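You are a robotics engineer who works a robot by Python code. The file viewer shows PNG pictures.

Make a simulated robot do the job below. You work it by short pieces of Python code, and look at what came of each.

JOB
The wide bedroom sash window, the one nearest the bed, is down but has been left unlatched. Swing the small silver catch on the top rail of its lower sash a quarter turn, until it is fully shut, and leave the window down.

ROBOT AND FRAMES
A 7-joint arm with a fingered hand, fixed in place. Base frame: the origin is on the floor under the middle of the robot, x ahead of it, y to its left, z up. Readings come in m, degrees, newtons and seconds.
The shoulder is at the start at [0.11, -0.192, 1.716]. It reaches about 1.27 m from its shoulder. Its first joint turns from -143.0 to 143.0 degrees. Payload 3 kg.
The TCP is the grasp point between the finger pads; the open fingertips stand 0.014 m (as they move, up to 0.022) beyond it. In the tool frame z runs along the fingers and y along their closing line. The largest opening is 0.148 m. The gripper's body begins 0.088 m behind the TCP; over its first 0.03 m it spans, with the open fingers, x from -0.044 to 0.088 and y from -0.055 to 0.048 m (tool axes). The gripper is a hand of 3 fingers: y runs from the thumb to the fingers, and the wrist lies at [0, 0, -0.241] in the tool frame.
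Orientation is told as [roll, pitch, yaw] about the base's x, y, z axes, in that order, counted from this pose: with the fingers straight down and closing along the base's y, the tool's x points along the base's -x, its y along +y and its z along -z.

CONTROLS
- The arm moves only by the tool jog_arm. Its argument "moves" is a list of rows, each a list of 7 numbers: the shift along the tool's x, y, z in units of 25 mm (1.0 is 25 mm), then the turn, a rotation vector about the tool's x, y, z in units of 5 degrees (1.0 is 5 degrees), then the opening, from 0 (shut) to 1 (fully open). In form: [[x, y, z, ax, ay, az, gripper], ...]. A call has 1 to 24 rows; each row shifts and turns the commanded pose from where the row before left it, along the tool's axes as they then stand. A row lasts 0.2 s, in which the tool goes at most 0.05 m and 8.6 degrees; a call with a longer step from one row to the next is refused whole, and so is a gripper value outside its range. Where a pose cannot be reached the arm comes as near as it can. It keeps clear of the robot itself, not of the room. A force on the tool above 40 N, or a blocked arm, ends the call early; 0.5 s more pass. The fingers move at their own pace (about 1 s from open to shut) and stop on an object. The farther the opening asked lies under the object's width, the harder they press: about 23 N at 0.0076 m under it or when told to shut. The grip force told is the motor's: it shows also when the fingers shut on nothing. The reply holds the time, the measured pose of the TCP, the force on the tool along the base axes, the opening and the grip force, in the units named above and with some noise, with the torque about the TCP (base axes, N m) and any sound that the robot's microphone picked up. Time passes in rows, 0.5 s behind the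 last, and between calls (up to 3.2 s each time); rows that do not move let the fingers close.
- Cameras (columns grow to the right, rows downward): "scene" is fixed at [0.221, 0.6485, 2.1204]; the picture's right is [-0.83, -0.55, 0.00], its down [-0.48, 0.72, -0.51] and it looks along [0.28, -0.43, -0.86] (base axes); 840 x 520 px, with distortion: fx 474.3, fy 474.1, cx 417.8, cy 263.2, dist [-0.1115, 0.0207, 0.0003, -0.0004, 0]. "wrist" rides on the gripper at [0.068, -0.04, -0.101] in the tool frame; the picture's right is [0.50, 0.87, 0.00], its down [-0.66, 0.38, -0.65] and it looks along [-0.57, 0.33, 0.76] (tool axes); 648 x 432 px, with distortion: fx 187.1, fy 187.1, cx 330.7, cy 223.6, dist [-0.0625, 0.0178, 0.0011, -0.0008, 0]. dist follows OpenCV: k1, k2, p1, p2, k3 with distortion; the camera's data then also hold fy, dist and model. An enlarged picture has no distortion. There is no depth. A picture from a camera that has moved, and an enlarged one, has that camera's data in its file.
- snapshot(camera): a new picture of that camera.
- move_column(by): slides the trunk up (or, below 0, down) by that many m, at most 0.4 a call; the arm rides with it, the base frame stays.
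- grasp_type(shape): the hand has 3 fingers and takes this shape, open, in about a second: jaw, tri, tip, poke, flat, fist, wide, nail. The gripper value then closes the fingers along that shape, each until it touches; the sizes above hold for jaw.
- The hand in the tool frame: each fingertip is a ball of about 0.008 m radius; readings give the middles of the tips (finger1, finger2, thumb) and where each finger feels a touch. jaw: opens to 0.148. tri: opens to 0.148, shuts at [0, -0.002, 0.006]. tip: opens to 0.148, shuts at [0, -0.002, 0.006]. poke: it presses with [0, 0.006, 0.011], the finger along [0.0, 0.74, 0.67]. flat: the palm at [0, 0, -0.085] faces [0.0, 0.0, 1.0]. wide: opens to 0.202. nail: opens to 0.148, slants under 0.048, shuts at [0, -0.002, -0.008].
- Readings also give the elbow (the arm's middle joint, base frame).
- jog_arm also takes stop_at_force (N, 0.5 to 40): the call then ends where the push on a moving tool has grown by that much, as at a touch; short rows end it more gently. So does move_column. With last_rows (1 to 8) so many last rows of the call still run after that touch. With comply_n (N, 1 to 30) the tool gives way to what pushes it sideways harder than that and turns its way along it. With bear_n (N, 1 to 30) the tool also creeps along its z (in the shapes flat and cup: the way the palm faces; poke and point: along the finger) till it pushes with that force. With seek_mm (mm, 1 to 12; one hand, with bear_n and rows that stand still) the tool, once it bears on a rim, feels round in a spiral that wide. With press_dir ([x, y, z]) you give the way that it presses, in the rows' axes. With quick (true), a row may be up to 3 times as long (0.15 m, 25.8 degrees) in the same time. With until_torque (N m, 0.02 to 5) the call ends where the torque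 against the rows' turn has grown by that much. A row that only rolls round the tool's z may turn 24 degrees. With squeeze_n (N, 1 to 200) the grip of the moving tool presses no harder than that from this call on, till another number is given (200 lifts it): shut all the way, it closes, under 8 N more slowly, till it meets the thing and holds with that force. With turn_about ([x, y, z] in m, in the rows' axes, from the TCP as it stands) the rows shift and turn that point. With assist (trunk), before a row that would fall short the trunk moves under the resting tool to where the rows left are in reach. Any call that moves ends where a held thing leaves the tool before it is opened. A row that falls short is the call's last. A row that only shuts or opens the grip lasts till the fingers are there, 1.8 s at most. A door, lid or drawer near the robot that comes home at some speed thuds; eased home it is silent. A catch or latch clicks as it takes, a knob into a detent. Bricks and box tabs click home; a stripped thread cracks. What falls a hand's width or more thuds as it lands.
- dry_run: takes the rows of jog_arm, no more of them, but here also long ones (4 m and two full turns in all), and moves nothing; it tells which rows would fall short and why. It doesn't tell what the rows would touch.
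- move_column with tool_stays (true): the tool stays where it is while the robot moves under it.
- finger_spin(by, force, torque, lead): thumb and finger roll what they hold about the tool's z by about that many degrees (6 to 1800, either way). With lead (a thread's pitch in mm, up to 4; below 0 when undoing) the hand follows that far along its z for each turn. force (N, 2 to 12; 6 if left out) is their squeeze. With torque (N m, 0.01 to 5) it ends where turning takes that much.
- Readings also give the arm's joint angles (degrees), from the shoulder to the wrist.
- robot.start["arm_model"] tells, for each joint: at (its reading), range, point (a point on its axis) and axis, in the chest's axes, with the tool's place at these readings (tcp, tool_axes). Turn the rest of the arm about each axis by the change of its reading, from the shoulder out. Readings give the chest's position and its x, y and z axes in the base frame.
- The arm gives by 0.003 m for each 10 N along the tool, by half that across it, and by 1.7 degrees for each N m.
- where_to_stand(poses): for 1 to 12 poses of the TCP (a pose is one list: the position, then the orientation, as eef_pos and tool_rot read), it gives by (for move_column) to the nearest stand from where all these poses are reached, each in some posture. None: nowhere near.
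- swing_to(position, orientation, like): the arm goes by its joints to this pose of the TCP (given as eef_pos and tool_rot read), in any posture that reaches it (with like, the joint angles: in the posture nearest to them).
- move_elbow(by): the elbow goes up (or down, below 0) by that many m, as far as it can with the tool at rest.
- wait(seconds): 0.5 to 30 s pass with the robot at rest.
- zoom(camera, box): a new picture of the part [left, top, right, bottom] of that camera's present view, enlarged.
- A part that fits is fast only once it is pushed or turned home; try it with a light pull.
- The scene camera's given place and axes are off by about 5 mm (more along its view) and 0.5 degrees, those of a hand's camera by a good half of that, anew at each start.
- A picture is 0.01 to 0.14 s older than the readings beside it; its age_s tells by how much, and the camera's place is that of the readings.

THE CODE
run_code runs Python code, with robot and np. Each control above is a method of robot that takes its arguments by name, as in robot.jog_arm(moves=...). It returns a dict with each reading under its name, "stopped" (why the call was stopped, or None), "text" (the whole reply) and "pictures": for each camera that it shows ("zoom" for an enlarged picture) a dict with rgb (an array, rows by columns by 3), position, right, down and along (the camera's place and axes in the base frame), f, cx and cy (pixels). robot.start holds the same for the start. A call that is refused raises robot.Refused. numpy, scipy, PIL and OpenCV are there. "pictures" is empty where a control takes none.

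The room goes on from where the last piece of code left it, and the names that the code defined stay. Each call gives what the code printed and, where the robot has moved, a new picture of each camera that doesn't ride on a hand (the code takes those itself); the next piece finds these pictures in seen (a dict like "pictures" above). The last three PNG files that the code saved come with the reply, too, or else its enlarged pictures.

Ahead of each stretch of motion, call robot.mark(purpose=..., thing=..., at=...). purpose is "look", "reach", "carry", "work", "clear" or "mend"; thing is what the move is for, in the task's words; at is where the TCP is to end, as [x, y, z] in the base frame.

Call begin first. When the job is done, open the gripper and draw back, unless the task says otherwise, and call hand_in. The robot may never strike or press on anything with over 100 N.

Request:
begin()

```text
The code runs in /workdir/runs/start0.
t: 0.0
eef_pos: [0.7427, 0.0864, 1.1377]
tool_rot: [0.1, 0.0, -0.1]
wrist_force: [0.1, 0.6, 0.5]
ft_torque: [0.0, 0.04, 0.03]
finger_gap: 0.148
gripper_force: 0.0
shape: jaw
fingertips: [[0.0712, 0.0405, 0.0057], [-0.0715, 0.0413, 0.0053], [-0.0004, -0.0822, 0.0061]]
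joint angles: [-63.4, 14.2, 34.8, 15.3, 51.4, -39.4, -57.3]
elbow: [0.5241, -0.0522, 1.3878]
trunk travel left (down, up): [-0.834, 0.056]
chest position: [0.0022, -0.0011, 1.6313]
chest axes: [[1.0, 0.0, -0.0017], [0.0, 1.0, 0.0005], [0.0017, -0.0005, 1.0]]
at 0 s; pictures: scene
```

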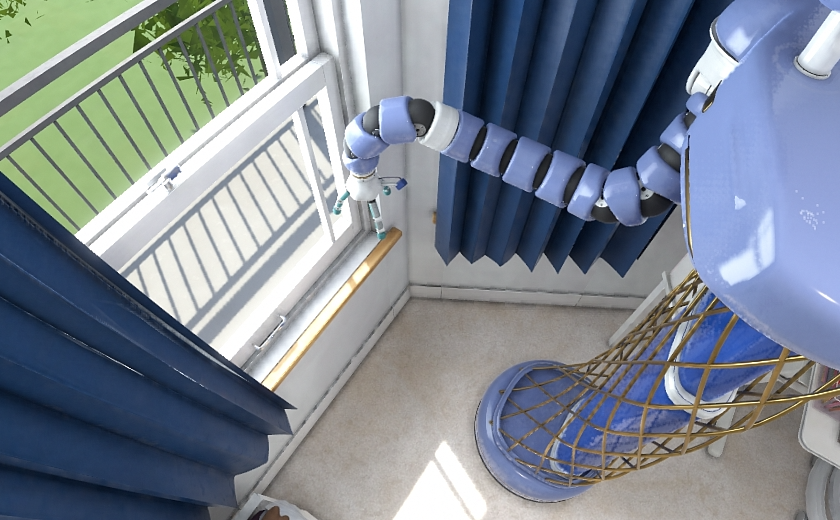

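```python
from PIL import Image
import cv2
print(robot.start.keys())
print(robot.start.get('arm_model'))
z=robot.zoom(camera='scene',box=[125,145,205,215])
p=z['pictures']['zoom']
print({k:v for k,v in p.items() if k!='rgb'})
Image.fromarray(p['rgb']).save('z1.png')
Z1=p
w=robot.snapshot(camera='wrist')
W0=w['pictures']['wrist']
print({k:v for k,v in W0.items() if k!='rgb'})
Image.fromarray(W0['rgb']).resize((1296,864),Image.LANCZOS).save('w0.png')
S0=robot.start['pictures']['scene']
print({k:v for k,v in S0.items() if k!='rgb'})
Image.fromarray(S0['rgb']).resize((1680,1040),Image.LANCZOS).save('s0.png')
```

```text
dict_keys(['stopped', 'text', 't', 'eef_pos', 'tool_rot', 'wrist_force', 'ft_torque', 'finger_gap', 'gripper_force', 'shape', 'fingertips', 'joint angles', 'elbow', 'trunk travel left (down, up)', 'chest position', 'chest axes', 'pictures', 'arm_model'])
{'at': [-63.39, 14.24, 34.79, 15.33, 51.38, -39.36, -57.26], 'range': [[-141.0, 141.0], [-24.0, 37.0], [-36.0, 36.0], [-17.0, 37.0], [-164.0, 164.0], [-39.0, 39.0], [-172.0, 172.0]], 'point': [[0.1071, -0.1912, 0.0854], [0.1332, -0.1399, -0.1466], [0.218, -0.0724, -0.253], [0.5213, -0.0526, -0.2436], [0.5803, -0.0146, -0.206], [0.7387, 0.0872, -0.2506], [0.7389, 0.0872, -0.3106]], 'axis': [[0.0017, -0.0005, -1.0], [2.6822, -1.3438, 0.0053], [-0.6558, -1.3143, -1.3574], [0.1045, -2.8978, 2.7554], [0.7408, 0.4767, 0.4733], [1.6222, -2.5236, 0.0029], [0.0029, 0.0007, -1.0]], 'slides': [False, False, False, False, False, False, False], 'tcp': [0.7394, 0.0873, -0.4913], 'tool_axes': [[-1.0, 0.0002, -0.0029], [0.0002, 1.0, 0.0007], [0.0029, 0.0007, -1.0]]}
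{'position': array([0.221 , 0.6485, 2.1204]), 'right': array([-0.8334, -0.5526,  0.    ]), 'down': array([-0.4753,  0.7169, -0.5101]), 'along': array([ 0.2819, -0.4251, -0.8601]), 'f': 3279.4, 'cx': 2237.8, 'cy': 860.7, 'age_s': 0.037}
{'position': array([0.6752, 0.0466, 1.2395]), 'right': array([-0.4999,  0.866 ,  0.0009]), 'down': array([0.6552, 0.3775, 0.6544]), 'along': array([ 0.5664,  0.3278, -0.7562]), 'f': 187.1, 'cx': 330.7, 'cy': 223.6, 'fy': 187.1, 'dist': array([-0.0625,  0.0178,  0.0011, -0.0008,  0.    ]), 'model': 'radial', 'age_s': 0.055}
{'position': array([0.221 , 0.6485, 2.1204]), 'right': array([-0.8334, -0.5526,  0.    ]), 'down': array([-0.4753,  0.7169, -0.5101]), 'along': array([ 0.2819, -0.4251, -0.8601]), 'f': 474.3, 'cx': 417.8, 'cy': 263.2, 'fy': 474.1, 'dist': array([-0.1115,  0.0207,  0.0003, -0.0004,  0.    ]), 'model': 'radial', 'age_s': 0.037}
at 0 s; pictures: z1.png, w0.png, s0.png
```

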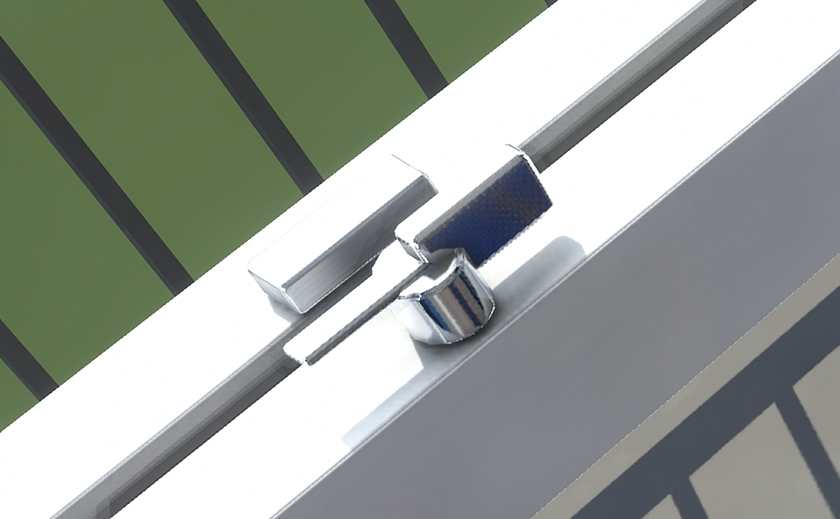

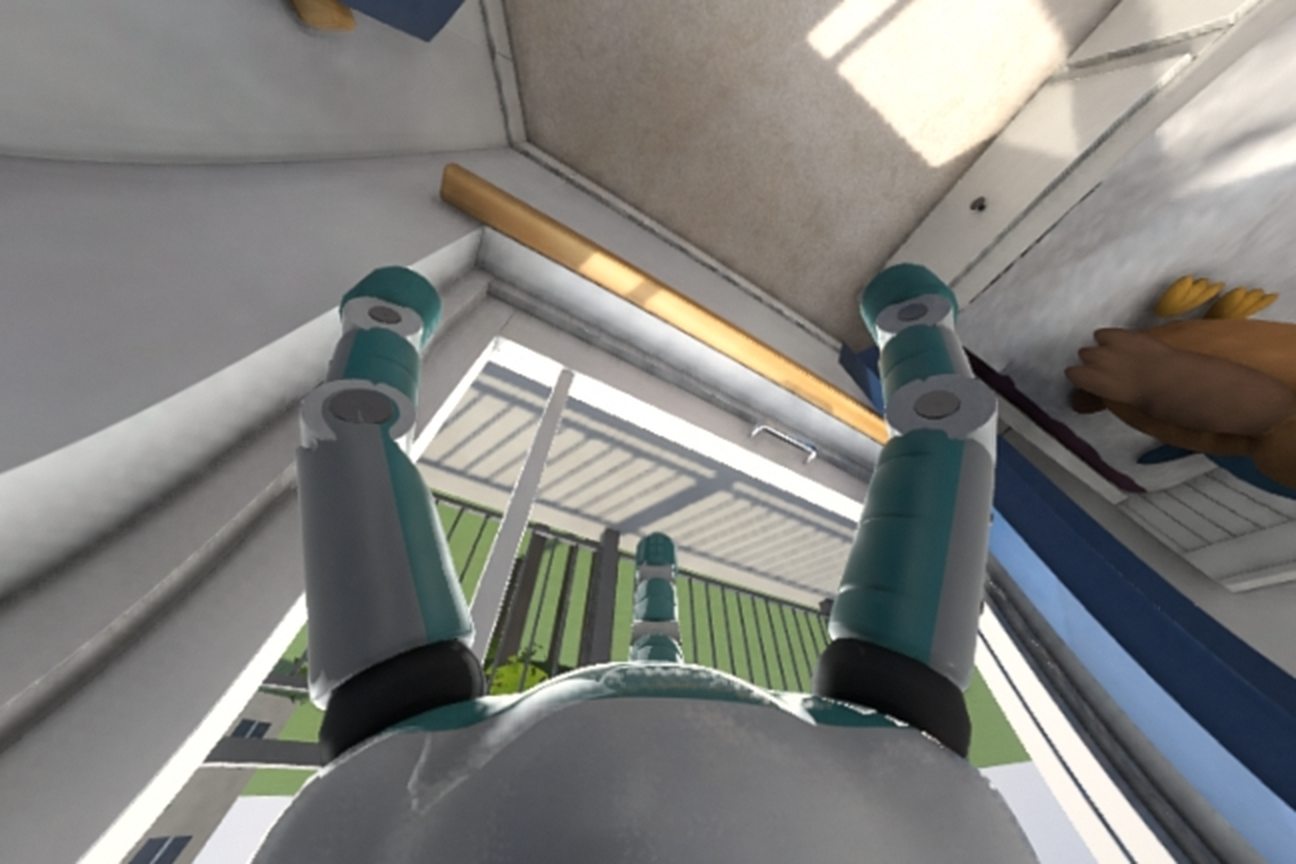

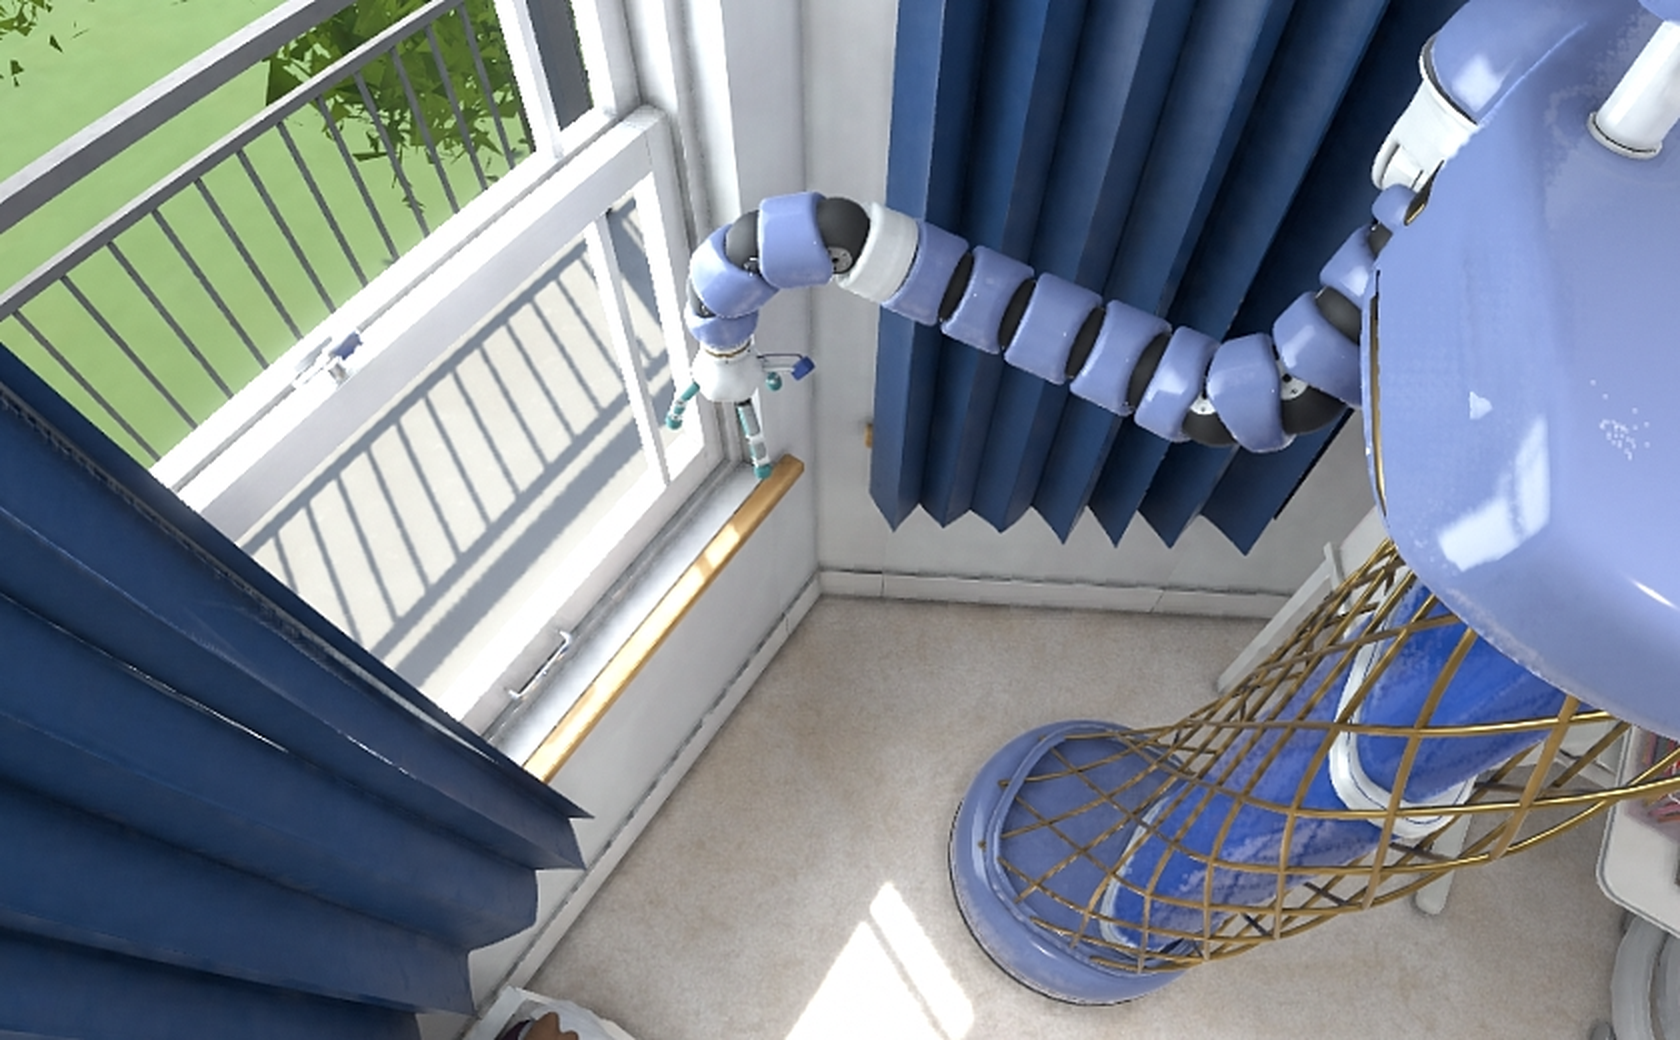

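```python
from scipy.spatial.transform import Rotation as Rot
def ray(c,u,v):
    if 'dist' in c and c.get('dist') is not None:
        K=np.array([[c['f'],0,c['cx']],[0,c.get('fy',c['f']),c['cy']],[0,0,1]])
        xy=cv2.undistortPointsIter(np.array([[[u,v]]],float),K,np.array(c['dist'],float),None,None,(3,100,1e-10))[0,0]
    else:
        xy=np.array([(u-c['cx'])/c['f'],(v-c['cy'])/c['f']])
    d=xy[0]*np.array(c['right'])+xy[1]*np.array(c['down'])+np.array(c['along'])
    return np.array(c['position']),d/np.linalg.norm(d)
def proj(c,P):
    P=np.atleast_2d(P)-np.array(c['position'])
    q=np.stack([P@c['right'],P@c['down'],P@c['along']],1)
    K=np.array([[c['f'],0,c['cx']],[0,c.get('fy',c['f']),c['cy']],[0,0,1]])
    d=np.array(c['dist'],float) if c.get('dist') is not None else np.zeros(5)
    return cv2.projectPoints(q,np.zeros(3),np.zeros(3),K,d)[0][:,0]
def tri(*obs):
    A=np.zeros((3,3));b=np.zeros(3);rs=[]
    for c,u,v in obs:
        o,d=ray(c,u,v);M=np.eye(3)-np.outer(d,d);A+=M;b+=M@o;rs.append((o,M))
    P=np.linalg.solve(A,b)
    return P,[round(float(np.linalg.norm(M@(P-o))),4) for o,M in rs]
def onz(c,u,v,z):
    o,d=ray(c,u,v);return o+d*(z-o[2])/d[2]
def onplane(c,u,v,p,n):
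    o,d=ray(c,u,v);return o+d*((p-o)@n)/(d@n)
def zm(cam,box,name):
    p=robot.zoom(camera=cam,box=box)['pictures']['zoom']
    Image.fromarray(p['rgb']).save(name);return p
Za=zm('scene',[225,290,345,365],'za.png')
Zb=zm('wrist',[345,190,435,250],'zb.png')
Zc=zm('scene',[300,190,440,277],'zc.png')
```

```text
at 0 s; pictures: za.png, zb.png, zc.png
```

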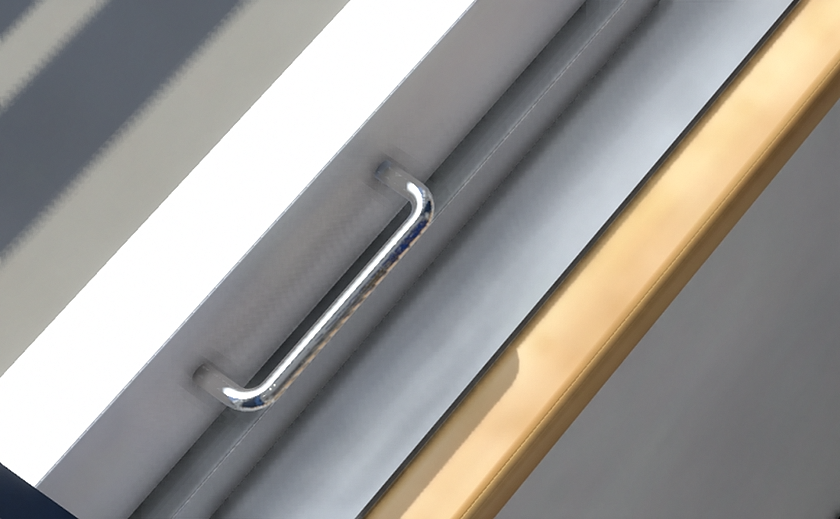

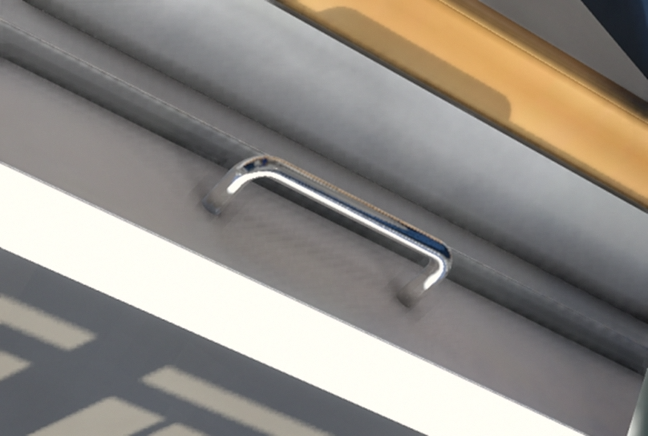

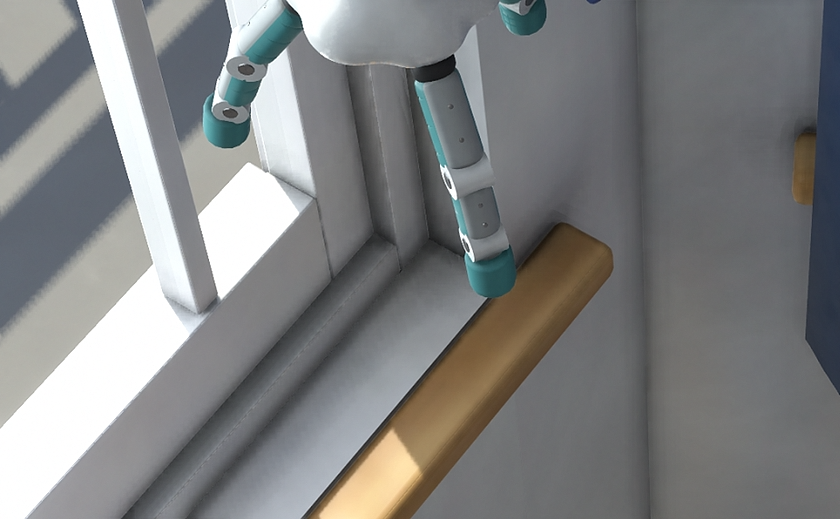

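```python
print(tri((Za,385,170),(Zb,214,202)))
print(tri((Za,204,377),(Zb,410,295)))
print(tri((Za,518,350),(Zb,510,118)))
Zd=zm('wrist',[205,70,325,200],'zd.png')
Ze=zm('scene',[240,30,380,117],'ze.png')
Zf=zm('scene',[60,190,160,280],'zf.png')
```

```text
(array([0.93838414, 0.37480685, 0.74966194]), [0.0043, 0.0043])
(array([0.9355646 , 0.49759391, 0.75219538]), [0.004, 0.004])
(array([0.8117079 , 0.41753665, 0.79697296]), [0.0094, 0.0094])
at 0 s; pictures: zd.png, ze.png, zf.png
```

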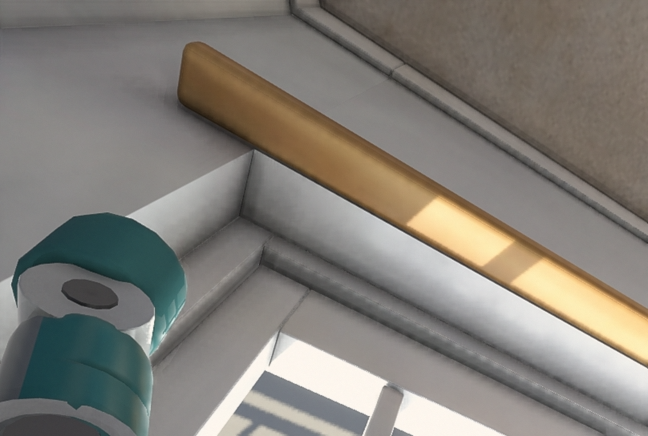

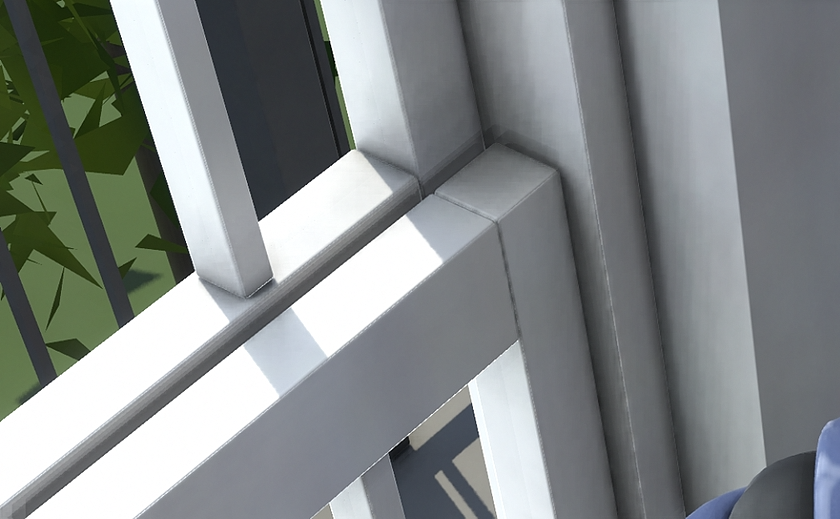

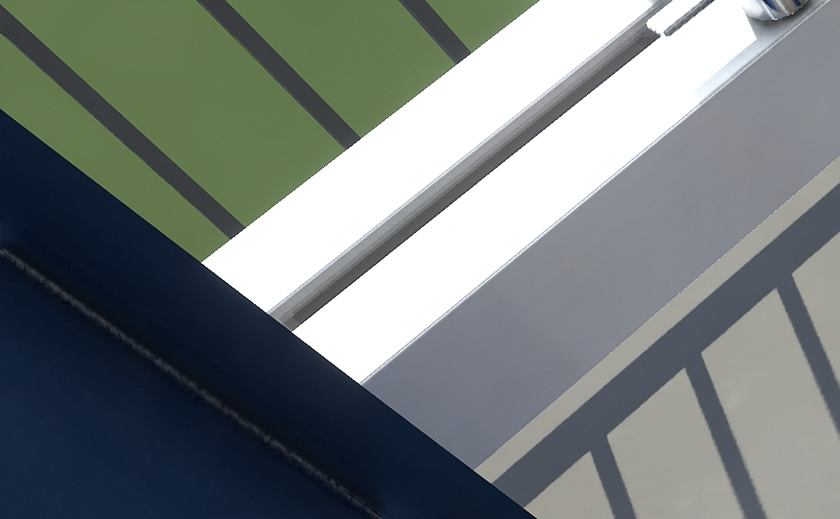

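```python
for a,b in [((315,198),(280,331)),((331,279),(308,289)),((563,224),(181,103)),((429,238),(241,215)),((398,272),(264,241)),((216,298),(386,386)),((197,313),(403,391))]:
    print(tri((Zc,*a),(Zd,*b)))
print('floor corner',tri((S0,410,297),(W0,262.5,70.5)))
for X in (0.93,0.94,0.95):
    print('X',X)
    pl=(np.array([X,0,0]),np.array([1.,0,0]))
    for c,u,v in [(Ze,497,222),(Ze,519,339),(Ze,137,518),(Zf,362,383),(Z1,272,518),(Z1,839,52),(Zc,315,198),(Zc,331,279),(Za,36,486),(Za,474,0)]:
        print(onplane(c,u,v,*pl).round(4))
```

```text
(array([ 0.96036752, -0.03664025,  0.76075983]), [0.0083, 0.0083])
(array([ 0.97028999, -0.04443359,  0.65307121]), [0.0071, 0.0071])
(array([ 0.92065406, -0.22605978,  0.52820069]), [0.0011, 0.0011])
(array([ 0.96532254, -0.13484643,  0.58956105]), [0.0046, 0.0046])
(array([ 0.98183321, -0.11253552,  0.5704627 ]), [0.0103, 0.0103])
(array([0.95743902, 0.05812468, 0.77366419]), [0.0079, 0.0079])
(array([0.95843486, 0.07251929, 0.77189397]), [0.0056, 0.0056])
floor corner (array([ 0.89652771, -0.30584846, -0.21203119]), [0.0074, 0.0074])
X 0.93
[ 0.93   -0.0184  1.4275]
[ 0.93   -0.0175  1.3696]
[0.93   0.1968 1.4293]
[0.93   0.6117 1.4329]
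[0.93   0.5045 1.4322]
[0.93   0.3044 1.4305]
[ 0.93   -0.013   0.8001]
[ 0.93   -0.0125  0.7172]
[0.93   0.5793 0.8032]
[0.93   0.2982 0.8027]
X 0.94
[ 0.94   -0.0278  1.4178]
[ 0.94   -0.0268  1.359 ]
[0.94   0.1904 1.4196]
[0.94   0.6112 1.4232]
[0.94   0.5025 1.4225]
[0.94   0.2996 1.4207]
[ 0.94   -0.0223  0.7815]
[ 0.94   -0.0218  0.6974]
[0.94   0.5783 0.7847]
[0.94   0.2932 0.7841]
X 0.95
[ 0.95   -0.0372  1.408 ]
[ 0.95   -0.0362  1.3484]
[0.95   0.184  1.4098]
[0.95   0.6107 1.4135]
[0.95   0.5005 1.4128]
[0.95   0.2947 1.411 ]
[ 0.95   -0.0317  0.7629]
[ 0.95   -0.0311  0.6776]
[0.95   0.5774 0.7661]
[0.95   0.2883 0.7655]
at 0 s; pictures: none, as the robot has not moved
```

```python
im=Z1['rgb'][120:400,220:620].astype(float)/255
Image.fromarray((im**2.2*255).astype('uint8')).resize((1600,1120),Image.BICUBIC).save('c1.png')
Z1b=zm('scene',[140,160,190,200],'z1b.png')
print({k:v for k,v in Z1b.items() if k!='rgb'})
zr=1.421
print('rail top pts')
for n,(c,u,v) in dict(joint_front=(Ze,497,222),joint_back=(Ze,434,193),back1=(Z1,110,516),back2=(Z1,745,8),front1=(Z1,272,518),pivfront=(Z1,478,334),up_front=(Z1,52,518),up_back=(Z1,0,432)).items():
    print(n,onz(c,u,v,zr).round(4))
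print('curtain',tri((S0,297,408),(W0,420,171)))
for X in (0.7,0.75,0.8):
    print([onplane(S0,u,v,np.array([X,0,0]),np.array([1.,0,0])).round(3) for u,v in [(297,408),(150,292),(0,172)]])
print('floor',onz(S0,410,297,0),onz(W0,262.5,70.5,0),onz(S0,235,518,0))
```

```text
{'position': array([0.221 , 0.6485, 2.1204]), 'right': array([-0.8334, -0.5526,  0.    ]), 'down': array([-0.4753,  0.7169, -0.5101]), 'along': array([ 0.2819, -0.4251, -0.8601]), 'f': 5740.7, 'cx': 3594.3, 'cy': 1306.8, 'age_s': 0.037}
rail top pts
joint_front [ 0.9367 -0.0247  1.421 ]
joint_back [ 0.9715 -0.0248  1.421 ]
back1 [0.9777 0.5254 1.421 ]
back2 [0.9756 0.3024 1.421 ]
front1 [0.9415 0.5022 1.421 ]
pivfront [0.9449 0.4295 1.421 ]
up_front [0.99   0.5343 1.421 ]
up_back [1.0256 0.5236 1.421 ]
curtain (array([0.78133927, 0.5541161 , 0.49219759]), [0.0006, 0.0006])
[array([0.7  , 0.568, 0.727]), array([0.7  , 0.612, 1.543]), array([0.7  , 0.631, 1.817])]
[array([0.75 , 0.559, 0.581]), array([0.75 , 0.608, 1.482]), array([0.75 , 0.629, 1.785])]
[array([0.8  , 0.551, 0.436]), array([0.8  , 0.604, 1.422]), array([0.8  , 0.628, 1.754])]
floor [ 0.84000133 -0.21450894  0.        ] [ 0.85956353 -0.25861738  0.        ] [0.86907077 1.02402209 0.        ]
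at 0 s; pictures: c1.png, z1b.png
```

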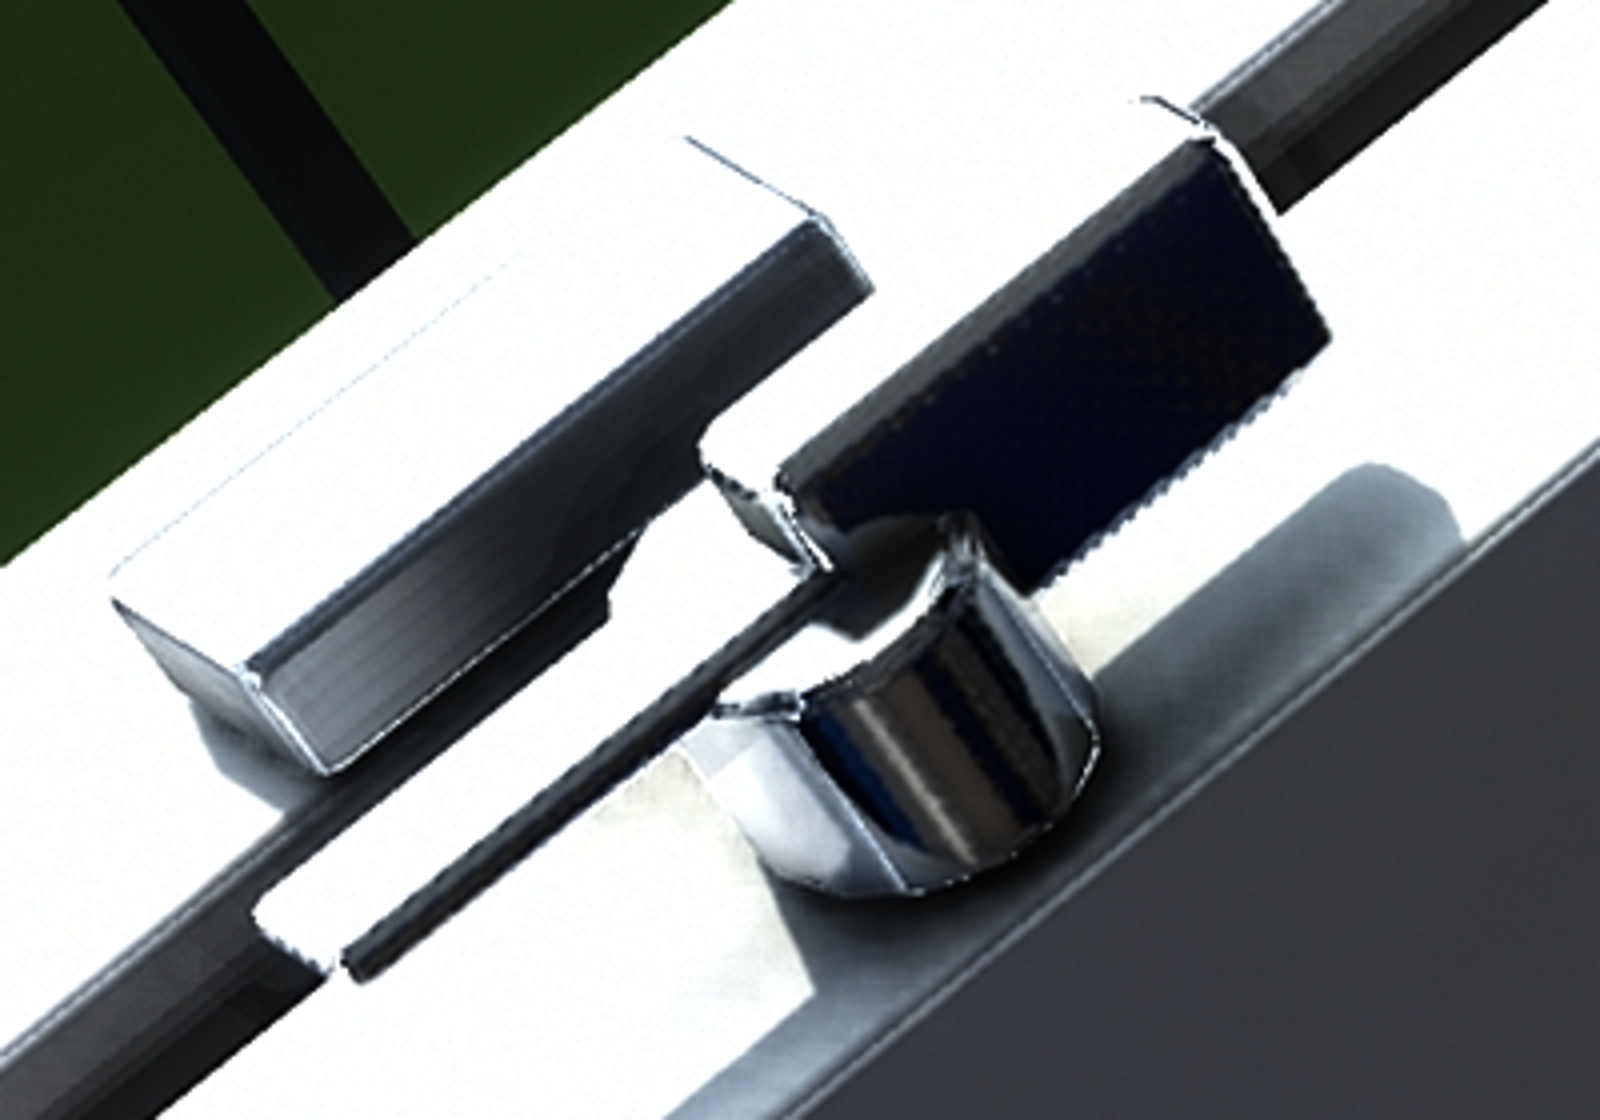

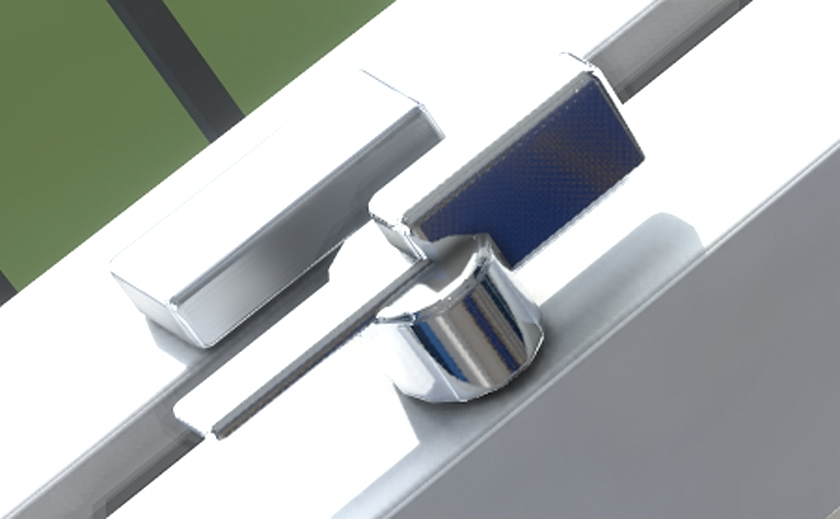

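```python
for n,(u,v) in dict(b1=(544,335),b2=(520,380),b3=(470,402),b4=(420,398),b5=(392,378)).items():
    print(n,onz(Z1b,u,v,zr).round(4))
px=lambda X:(np.array([X,0,0]),np.array([1.,0,0]))
for n,(u,v) in dict(tab_top_out=(590,70),tab_bot_out=(644,157),tab_top_in=(405,226),tab_bot_in=(513,268),blade_tip_top=(213,432),blade_tip_bot=(220,440)).items():
    print(n,onplane(Z1b,u,v,*px(0.953)).round(4))
for n,(u,v) in dict(k_bl=(206,347),k_tl=(170,305),k_tr=(422,102),k_br=(444,137)).items():
    print(n,onplane(Z1b,u,v,*px(0.986)).round(4))
def Rtool(rpy): return Rot.from_euler('xyz',rpy,degrees=True).as_matrix()@np.diag([-1.,1,-1])
def rpy_of(R): return Rot.from_matrix(R@np.diag([-1.,1,-1])).as_euler('xyz',degrees=True)
def Rhook(az,tilt,roll=0):
    a=np.radians(az);t=np.radians(tilt);h=np.array([np.cos(a),np.sin(a),0]);dn=np.array([0,0,-1.])
    z=np.cos(t)*dn+np.sin(t)*h;y=np.sin(t)*dn-np.cos(t)*h
    return np.stack([np.cross(y,z),y,z],1)@Rot.from_euler('z',roll,degrees=True).as_matrix()
for az in (0,20,35,50,70):
  for tilt in (35,48,60):
    R=Rhook(az,tilt);r=list(rpy_of(R))
    ps=[[0.975,0.385,1.45]+r,[0.92,0.41,1.45]+r,[0.97,0.385,1.5]+r]
    o=robot.where_to_stand(poses=ps)
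    print(az,tilt,np.round(r),o['text'][:150])
```

```text
b1 [0.9488 0.42   1.421 ]
b2 [0.9449 0.4283 1.421 ]
b3 [0.9479 0.4356 1.421 ]
b4 [0.9551 0.4394 1.421 ]
b5 [0.9619 0.4391 1.421 ]
tab_top_out [0.953  0.3894 1.4511]
tab_bot_out [0.953  0.3898 1.4315]
tab_top_in [0.953  0.4265 1.4501]
tab_bot_in [0.953  0.4166 1.431 ]
blade_tip_top [0.953  0.4676 1.4428]
blade_tip_bot [0.953  0.4675 1.4409]
k_bl [0.986  0.4523 1.4257]
k_tl [0.986  0.4527 1.4361]
k_tr [0.986  0.4031 1.4364]
k_br [0.986  0.4033 1.4285]
0 35 [-35.   0.  90.] by: None
0 48 [-48.   0.  90.] by: None
0 60 [-60.   0.  90.] by: 0.0
20 35 [-35.   0. 110.] by: None
20 48 [-48.   0. 110.] by: 0.0
20 60 [-60.   0. 110.] by: -0.1
35 35 [-35.   0. 125.] by: None
35 48 [-48.   0. 125.] by: 0.0
35 60 [-60.   0. 125.] by: -0.1
50 35 [-35.   0. 140.] by: None
50 48 [-48.   0. 140.] by: 0.0
50 60 [-60.  -0. 140.] by: -0.1
70 35 [-35.   0. 160.] by: None
70 48 [-48.   0. 160.] by: None
70 60 [-60.   0. 160.] by: None
at 0 s; pictures: scene
```

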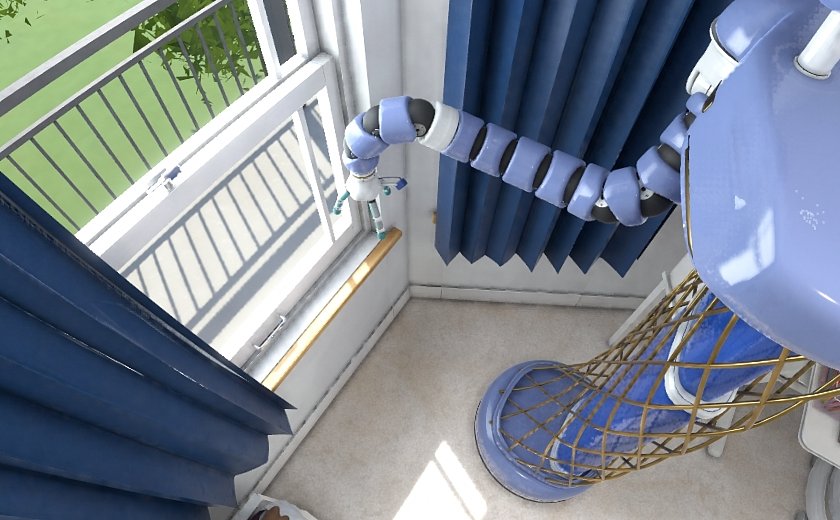

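```python
robot.mark(purpose='reach',thing='silver catch on the top rail of the lower sash',at=[0.975,0.395,1.445])
r=robot.grasp_type(shape='poke')
print(r['text'])
W1=robot.snapshot(camera='wrist')['pictures']['wrist']
Image.fromarray(W1['rgb']).resize((1296,864),Image.LANCZOS).save('w1.png')
Zh=zm('scene',[320,160,430,250],'zh.png')
```

```text
t: 1.6
eef_pos: [0.7426, 0.0862, 1.1379]
tool_rot: [0.1, 0.1, -0.1]
wrist_force: [0.3, 0.5, 0.5]
ft_torque: [0.0, -0.05, -0.02]
finger_gap: 0.0
gripper_force: 0.0
shape: poke
fingertips: [[0.015, 0.0083, -0.0278], [-0.0149, 0.0079, -0.0311], [0.0005, 0.0032, 0.0066]]
joint angles: [-63.4, 14.2, 34.8, 15.3, 51.5, -39.4, -57.3]
elbow: [0.5257, -0.0556, 1.3893]
trunk travel left (down, up): [-0.834, 0.056]
chest position: [0.0022, -0.0011, 1.6313]
chest axes: [[1.0, 0.0, -0.0017], [0.0, 1.0, 0.0005], [0.0017, -0.0005, 1.0]]
at 2 s; pictures: scene, w1.png, zh.png
```

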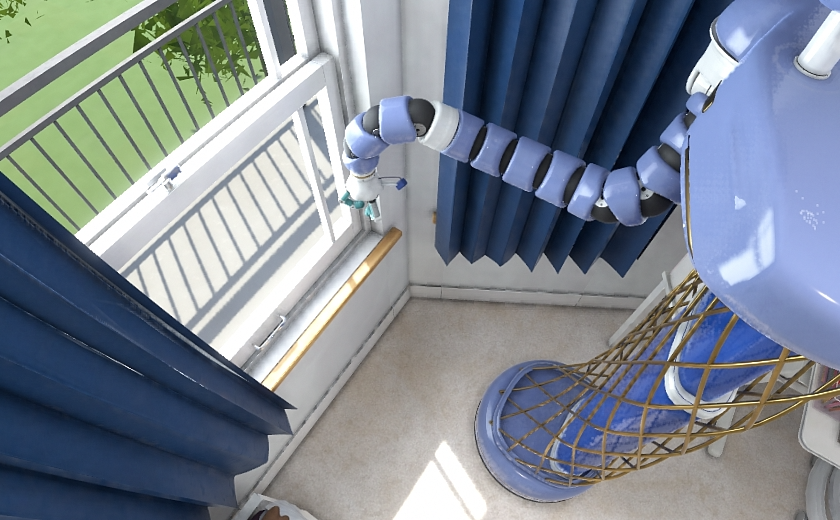

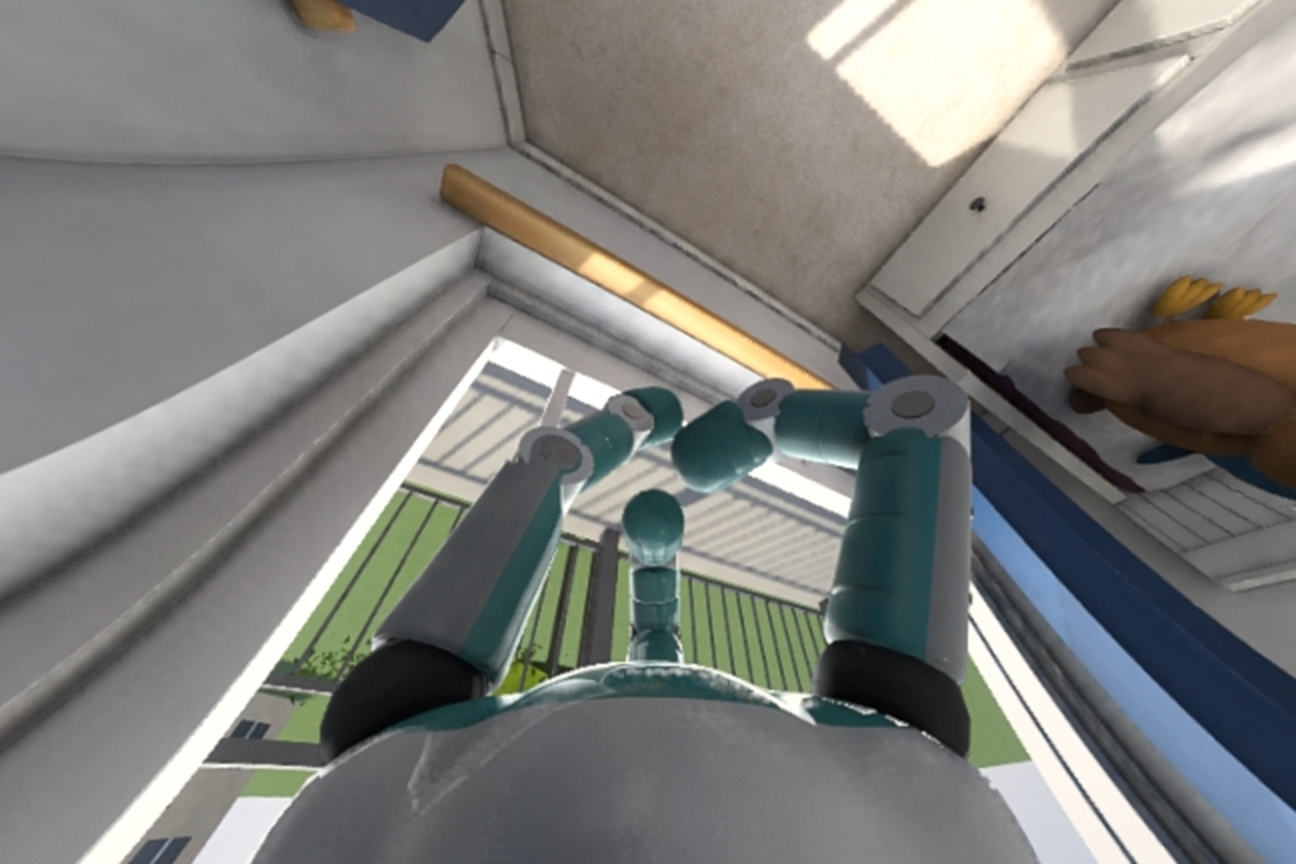

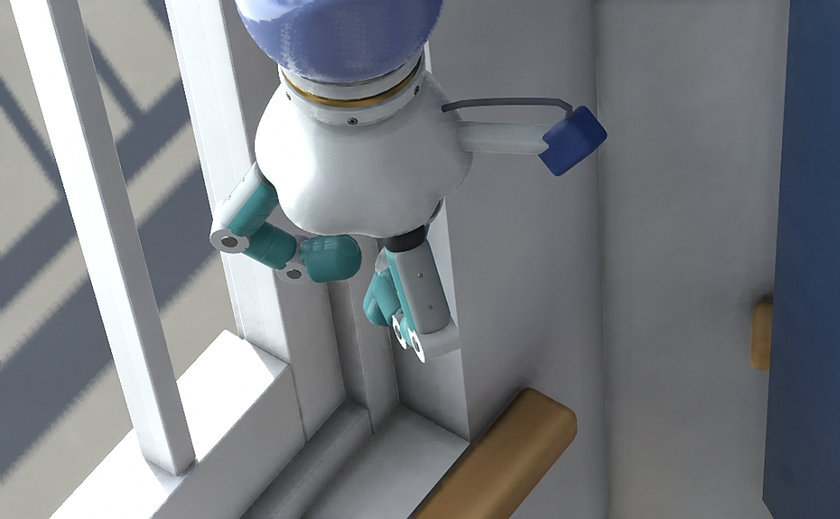

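```python
from scipy.spatial.transform import Slerp
last=r
def pose(r): return np.array(r['eef_pos']),Rtool(r['tool_rot'])
def rows_from(p,R,wps,g=0.0):
    rows=[]
    for q,Q in wps:
        d=R.T@(np.array(q)-p)/0.025; a=Rot.from_matrix(R.T@Q).as_rotvec(degrees=True)/5
        rows.append([*map(float,d),*map(float,a),g]);p,R=np.array(q),Q
    return rows
def bez(P,s):
    P=[np.array(x,float) for x in P]
    while len(P)>1: P=[(1-s)*a+s*b for a,b in zip(P,P[1:])]
    return P[0]
def ease(n,k=3):
    w=np.minimum(np.minimum(np.arange(1,n+1),np.arange(n,0,-1))/k,1.0);return np.cumsum(w)/w.sum()
def path(P,R0,R1,n,k=3):
    sl=Slerp([0,1],Rot.from_matrix([R0,R1]))
    return [(bez(P,s),sl(min(s,1)).as_matrix()) for s in ease(n,k)]
p0,R0=pose(last)
for az,tilt in [(20,50),(25,48),(25,52),(30,48),(30,52)]:
    R1=Rhook(az,tilt)
    wp=path([p0,[0.76,0.2,1.45],[0.89,0.35,1.52]],R0,R1,20)
    wp+=[(np.array(q),R1) for q in ([0.985,0.40,1.49],[0.99,0.405,1.44],[0.93,0.42,1.44])]
    rows=rows_from(p0,R0,wp)
    print(az,tilt,np.abs(np.linalg.norm(np.array(rows)[:20,:3],axis=1)).max(),np.linalg.norm(np.array(rows)[:,3:6],axis=1).max())
    print(robot.dry_run(moves=rows)['text'])
```

```text
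20 50 1.4025281313122053 1.3057030831810221
would fall short: row 2, 3, 4, 5, 6, 7, 8, 9, 10, 11, 12, 13, 22 (row 2: joint 3, 6 at its end (1 is at the shoulder); short by 0.02 m and 4.0 degrees; another posture of the arm reaches the last pose; with assist the robot looks for a place from which the rows are in reach)
fingertips at the last pose, as now bent (base frame): [[0.908, 0.397, 1.453], [0.896, 0.425, 1.454], [0.931, 0.422, 1.434]]
25 48 1.4025281313122056 1.3484483921379258
would fall short: row 2, 3, 4, 5, 6, 7, 8, 9, 10, 11, 12, 13, 22 (row 2: joint 3, 6 at its end (1 is at the shoulder); short by 0.02 m and 4.0 degrees; another posture of the arm reaches the last pose; with assist the robot looks for a place from which the rows are in reach)
fingertips at the last pose, as now bent (base frame): [[0.91, 0.396, 1.454], [0.896, 0.422, 1.455], [0.931, 0.422, 1.434]]
25 52 1.402528131312205 1.3600329911236626
would fall short: row 2, 3, 4, 5, 6, 7, 8, 9, 10, 11, 12, 13 (row 2: joint 3, 6 at its end (1 is at the shoulder); short by 0.02 m and 4.0 degrees; another posture of the arm reaches the last pose; with assist the robot looks for a place from which the rows are in reach)
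fingertips at the last pose, as now bent (base frame): [[0.909, 0.396, 1.452], [0.895, 0.422, 1.453], [0.931, 0.422, 1.435]]
30 48 1.402528131312205 1.3977040662445452
would fall short: row 2, 3, 4, 5, 6, 7, 8, 9, 10, 11, 12, 13, 19, 20 (row 2: joint 3, 6 at its end (1 is at the shoulder); short by 0.02 m and 4.0 degrees; another posture of the arm reaches the last pose; with assist the robot looks for a place from which the rows are in reach)
fingertips at the last pose, as now bent (base frame): [[0.912, 0.394, 1.454], [0.896, 0.42, 1.455], [0.93, 0.422, 1.434]]
30 52 1.4025281313122049 1.4082692279899323
would fall short: row 2, 3, 4, 5, 6, 7, 8, 9, 10, 11, 12, 13, 19, 20, 21, 22, 23 (row 2: joint 3, 6 at its end (1 is at the shoulder); short by 0.02 m and 4.0 degrees; another posture of the arm reaches the last pose; with assist the robot looks for a place from which the rows are in reach)
fingertips at the last pose, as now bent (base frame): [[0.911, 0.394, 1.452], [0.895, 0.419, 1.453], [0.93, 0.422, 1.434]]
at 2 s; pictures: scene
```

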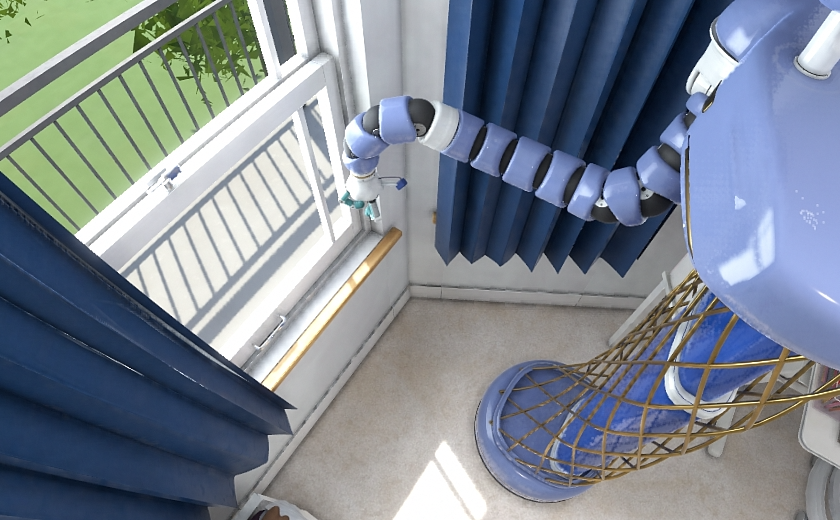

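```python
from scipy.optimize import least_squares
AM=robot.start['arm_model']
q_at=np.array(AM['at']);rng=np.array(AM['range']);PT=np.array(AM['point']);AX=np.array(AM['axis'])
Cp=np.array(last['chest position']);CR=np.array(last['chest axes']).T
def fk(q,dz=0,pts=False):
    R=np.eye(3);t=np.zeros(3);J=[]
    for i in range(7):
        J.append(R@PT[i]+t)
        Ri=Rot.from_rotvec(AX[i]*np.radians(q[i]-q_at[i])).as_matrix()
        t=R@(PT[i]-Ri@PT[i])+t;R=R@Ri
    p=CR@(R@np.array(AM['tcp'])+t)+Cp+[0,0,dz];Q=CR@R@np.array(AM['tool_axes']).T
    if pts: return p,Q,np.array(J)@CR.T+Cp+[0,0,dz]
    return p,Q
print(fk(q_at,pts=True))
mid=rng.mean(1);half=(rng[:,1]-rng[:,0])/2
def ik(p,R,q0,dz=0,w=0.002):
    def f(q):
        a,B=fk(q,dz);return np.r_[a-p,0.2*Rot.from_matrix(B@R.T).as_rotvec(),w*((q-mid)/half)**3]
    s=least_squares(f,np.clip(q0,rng[:,0]+.01,rng[:,1]-.01),bounds=(rng[:,0],rng[:,1]));return s.x,np.linalg.norm(s.fun[:6])
rs=np.random.RandomState(0)
for az,tilt in [(25,52),(25,56)]:
  sols=[]
  for k in range(25):
    q,e=ik(np.array([0.975,0.395,1.45]),Rhook(az,tilt),q_at if k==0 else rs.uniform(rng[:,0],rng[:,1]))
    if e<0.004 and not any(np.abs(q-s).max()<3 for s in sols): sols.append(q);print(az,tilt,k,q.round(1),round(e,4))
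```

```text
(array([0.74076479, 0.08644565, 1.13878667]), array([[-1.00000493e+00,  2.01190000e-04,  1.20000000e-03],
       [ 2.01450000e-04,  9.99999650e-01,  1.20000000e-03],
       [-1.19990000e-03,  1.19966000e-03, -1.00000458e+00]]), array([[ 0.10944518, -0.1923427 ,  1.71642233],
       [ 0.13515078, -0.1409267 ,  1.48440361],
       [ 0.2197699 , -0.0733735 ,  1.3778932 ],
       [ 0.52308588, -0.0535782 ,  1.38678749],
       [ 0.5821498 , -0.015597  ,  1.42430619],
       [ 0.74047398,  0.0862253 ,  1.37948781],
       [ 0.74057198,  0.0862553 ,  1.31948747]]))
at 2 s; pictures: none, as the robot has not moved
```

```python
for az,tilt in [(25,52),(25,60)]:
  for k in range(8):
    q,e=ik(np.array([0.975,0.395,1.45]),Rhook(az,tilt),q_at if k==0 else rs.uniform(rng[:,0],rng[:,1]),w=0.0005)
    print(az,tilt,k,q.round(1),round(e,4))
print(np.linalg.norm(AX,axis=1))
print(AM.keys())
```

```text
25 52 0 [ -48.3   26.4    6.    11.3   -6.3  -20.3 -169.5] 0.0843
25 52 1 [ -51.3   26.5    8.1   -3.9 -164.    -0.4   -8.1] 0.0887
25 52 2 [-48.1  26.4   8.5  -3.3 164.    0.8  21.9] 0.0852
25 52 3 [141.  -24.   -4.4  -2.7  -1.   -2.3   5.7] 0.3138
25 52 4 [-48.1  26.4   8.5  -3.3 164.    0.8  21.9] 0.0852
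25 52 5 [141.  -24.   -0.6 -17.  164.  -16.8 172. ] 0.3229
25 52 6 [-51.5  27.   11.9   9.8  10.2 -18.6 172. ] 0.0952
25 52 7 [-48.1  26.4   8.5  -3.3 164.    0.8  21.9] 0.0852
25 60 0 [ -48.6   26.     6.    11.3   -8.   -18.5 -168.5] 0.0711
25 60 1 [-51.8  26.6  12.1   9.6  11.1 -16.5 172. ] 0.0825
25 60 2 [ -48.6   26.     6.    11.3   -8.   -18.5 -168.5] 0.0711
25 60 3 [ -48.6   26.     6.    11.3   -8.   -18.5 -168.5] 0.0711
25 60 4 [ -51.5   26.1    8.    -4.  -164.    -2.3   -8.5] 0.0752
25 60 5 [ -48.6   26.     6.    11.3   -8.   -18.5 -168.5] 0.0711
25 60 6 [-49.2  25.9   9.5  -3.  164.   -0.8  22.1] 0.0723
25 60 7 [ -51.5   26.1    8.    -4.  -164.    -2.3   -8.5] 0.0752
[1.00000157 3.00000389 1.99999822 4.00004928 1.00002021 3.00001637
 1.00000445]
dict_keys(['at', 'range', 'point', 'axis', 'slides', 'tcp', 'tool_axes'])
at 2 s; pictures: none, as the robot has not moved
```

```python
N=np.round(np.linalg.norm(AX,axis=1)).astype(int);U=AX/np.linalg.norm(AX,axis=1)[:,None]
L=0.0796
H=[None]*7;d=U[6].copy()
for i in range(6,-1,-1):
    pts=[PT[i]]
    for k in range(N[i]):
        d=Rot.from_rotvec(-U[i]*np.radians(q_at[i])).apply(d)
        if k<N[i]-1: pts.append(pts[-1]-L*d)
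    H[i]=pts[::-1]
    if i>0:
        v=H[i][0]-PT[i-1];print(i+1,d.round(3),'along',round(v@d,4),'off',np.linalg.norm(v-(v@d)*d).round(4))
def fk(q,dz=0,pts=False):
    R=np.eye(3);t=np.zeros(3);J=[]
    for i in range(7):
        Ri=Rot.from_rotvec(U[i]*np.radians(q[i]-q_at[i])).as_matrix()
        for h in H[i]:
            J.append(R@h+t);t=R@(h-Ri@h)+t;R=R@Ri
    p=CR@(R@np.array(AM['tcp'])+t)+Cp+[0,0,dz];Q=CR@R@np.array(AM['tool_axes']).T
    if pts: return p,Q,np.array(J)@CR.T+Cp+[0,0,dz]
    return p,Q
for az,tilt in [(25,52),(25,56)]:
  sols=[]
  for k in range(14):
    q,e=ik(np.array([0.975,0.395,1.45]),Rhook(az,tilt),q_at if k==0 else rs.uniform(rng[:,0],rng[:,1]),w=0.001)
    if (k==0 or e<0.004) and not any(np.abs(q-s).max()<3 for s in sols): sols.append(q);print(az,tilt,k,q.round(1),round(e,4))
```

```text
7 [ 0.003  0.001 -1.   ] along 0.06 off 0.0
6 [0.741 0.477 0.473] along 0.0677 off 0.0002
5 [0.741 0.477 0.473] along 0.0796 off 0.0001
4 [ 0.944 -0.208 -0.255] along 0.0794 off 0.0001
3 [ 0.305  0.606 -0.734] along 0.0796 off 0.0001
2 [ 0.002 -0.    -1.   ] along 0.0849 off 0.0001
25 52 0 [ -16.3   30.6  -14.4    4.4  -17.5  -20.1 -157.7] 0.0
25 52 4 [-20.5  29.6 -11.6   6.1 163.1  21.2  19.2] 0.0
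25 52 8 [ -59.    36.8   15.6   -4.8  -16.7  -12.2 -172. ] 0.0
25 56 0 [ -10.9   29.8  -18.3    4.8  -22.5  -19.  -154.4] 0.0
25 56 1 [ -64.4   37.    19.3   -5.3  -19.7   -9.9 -172. ] 0.0013
25 56 4 [-15.8  28.5 -15.3   6.9 158.3  20.2  21.3] 0.0
at 2 s; pictures: none, as the robot has not moved
```

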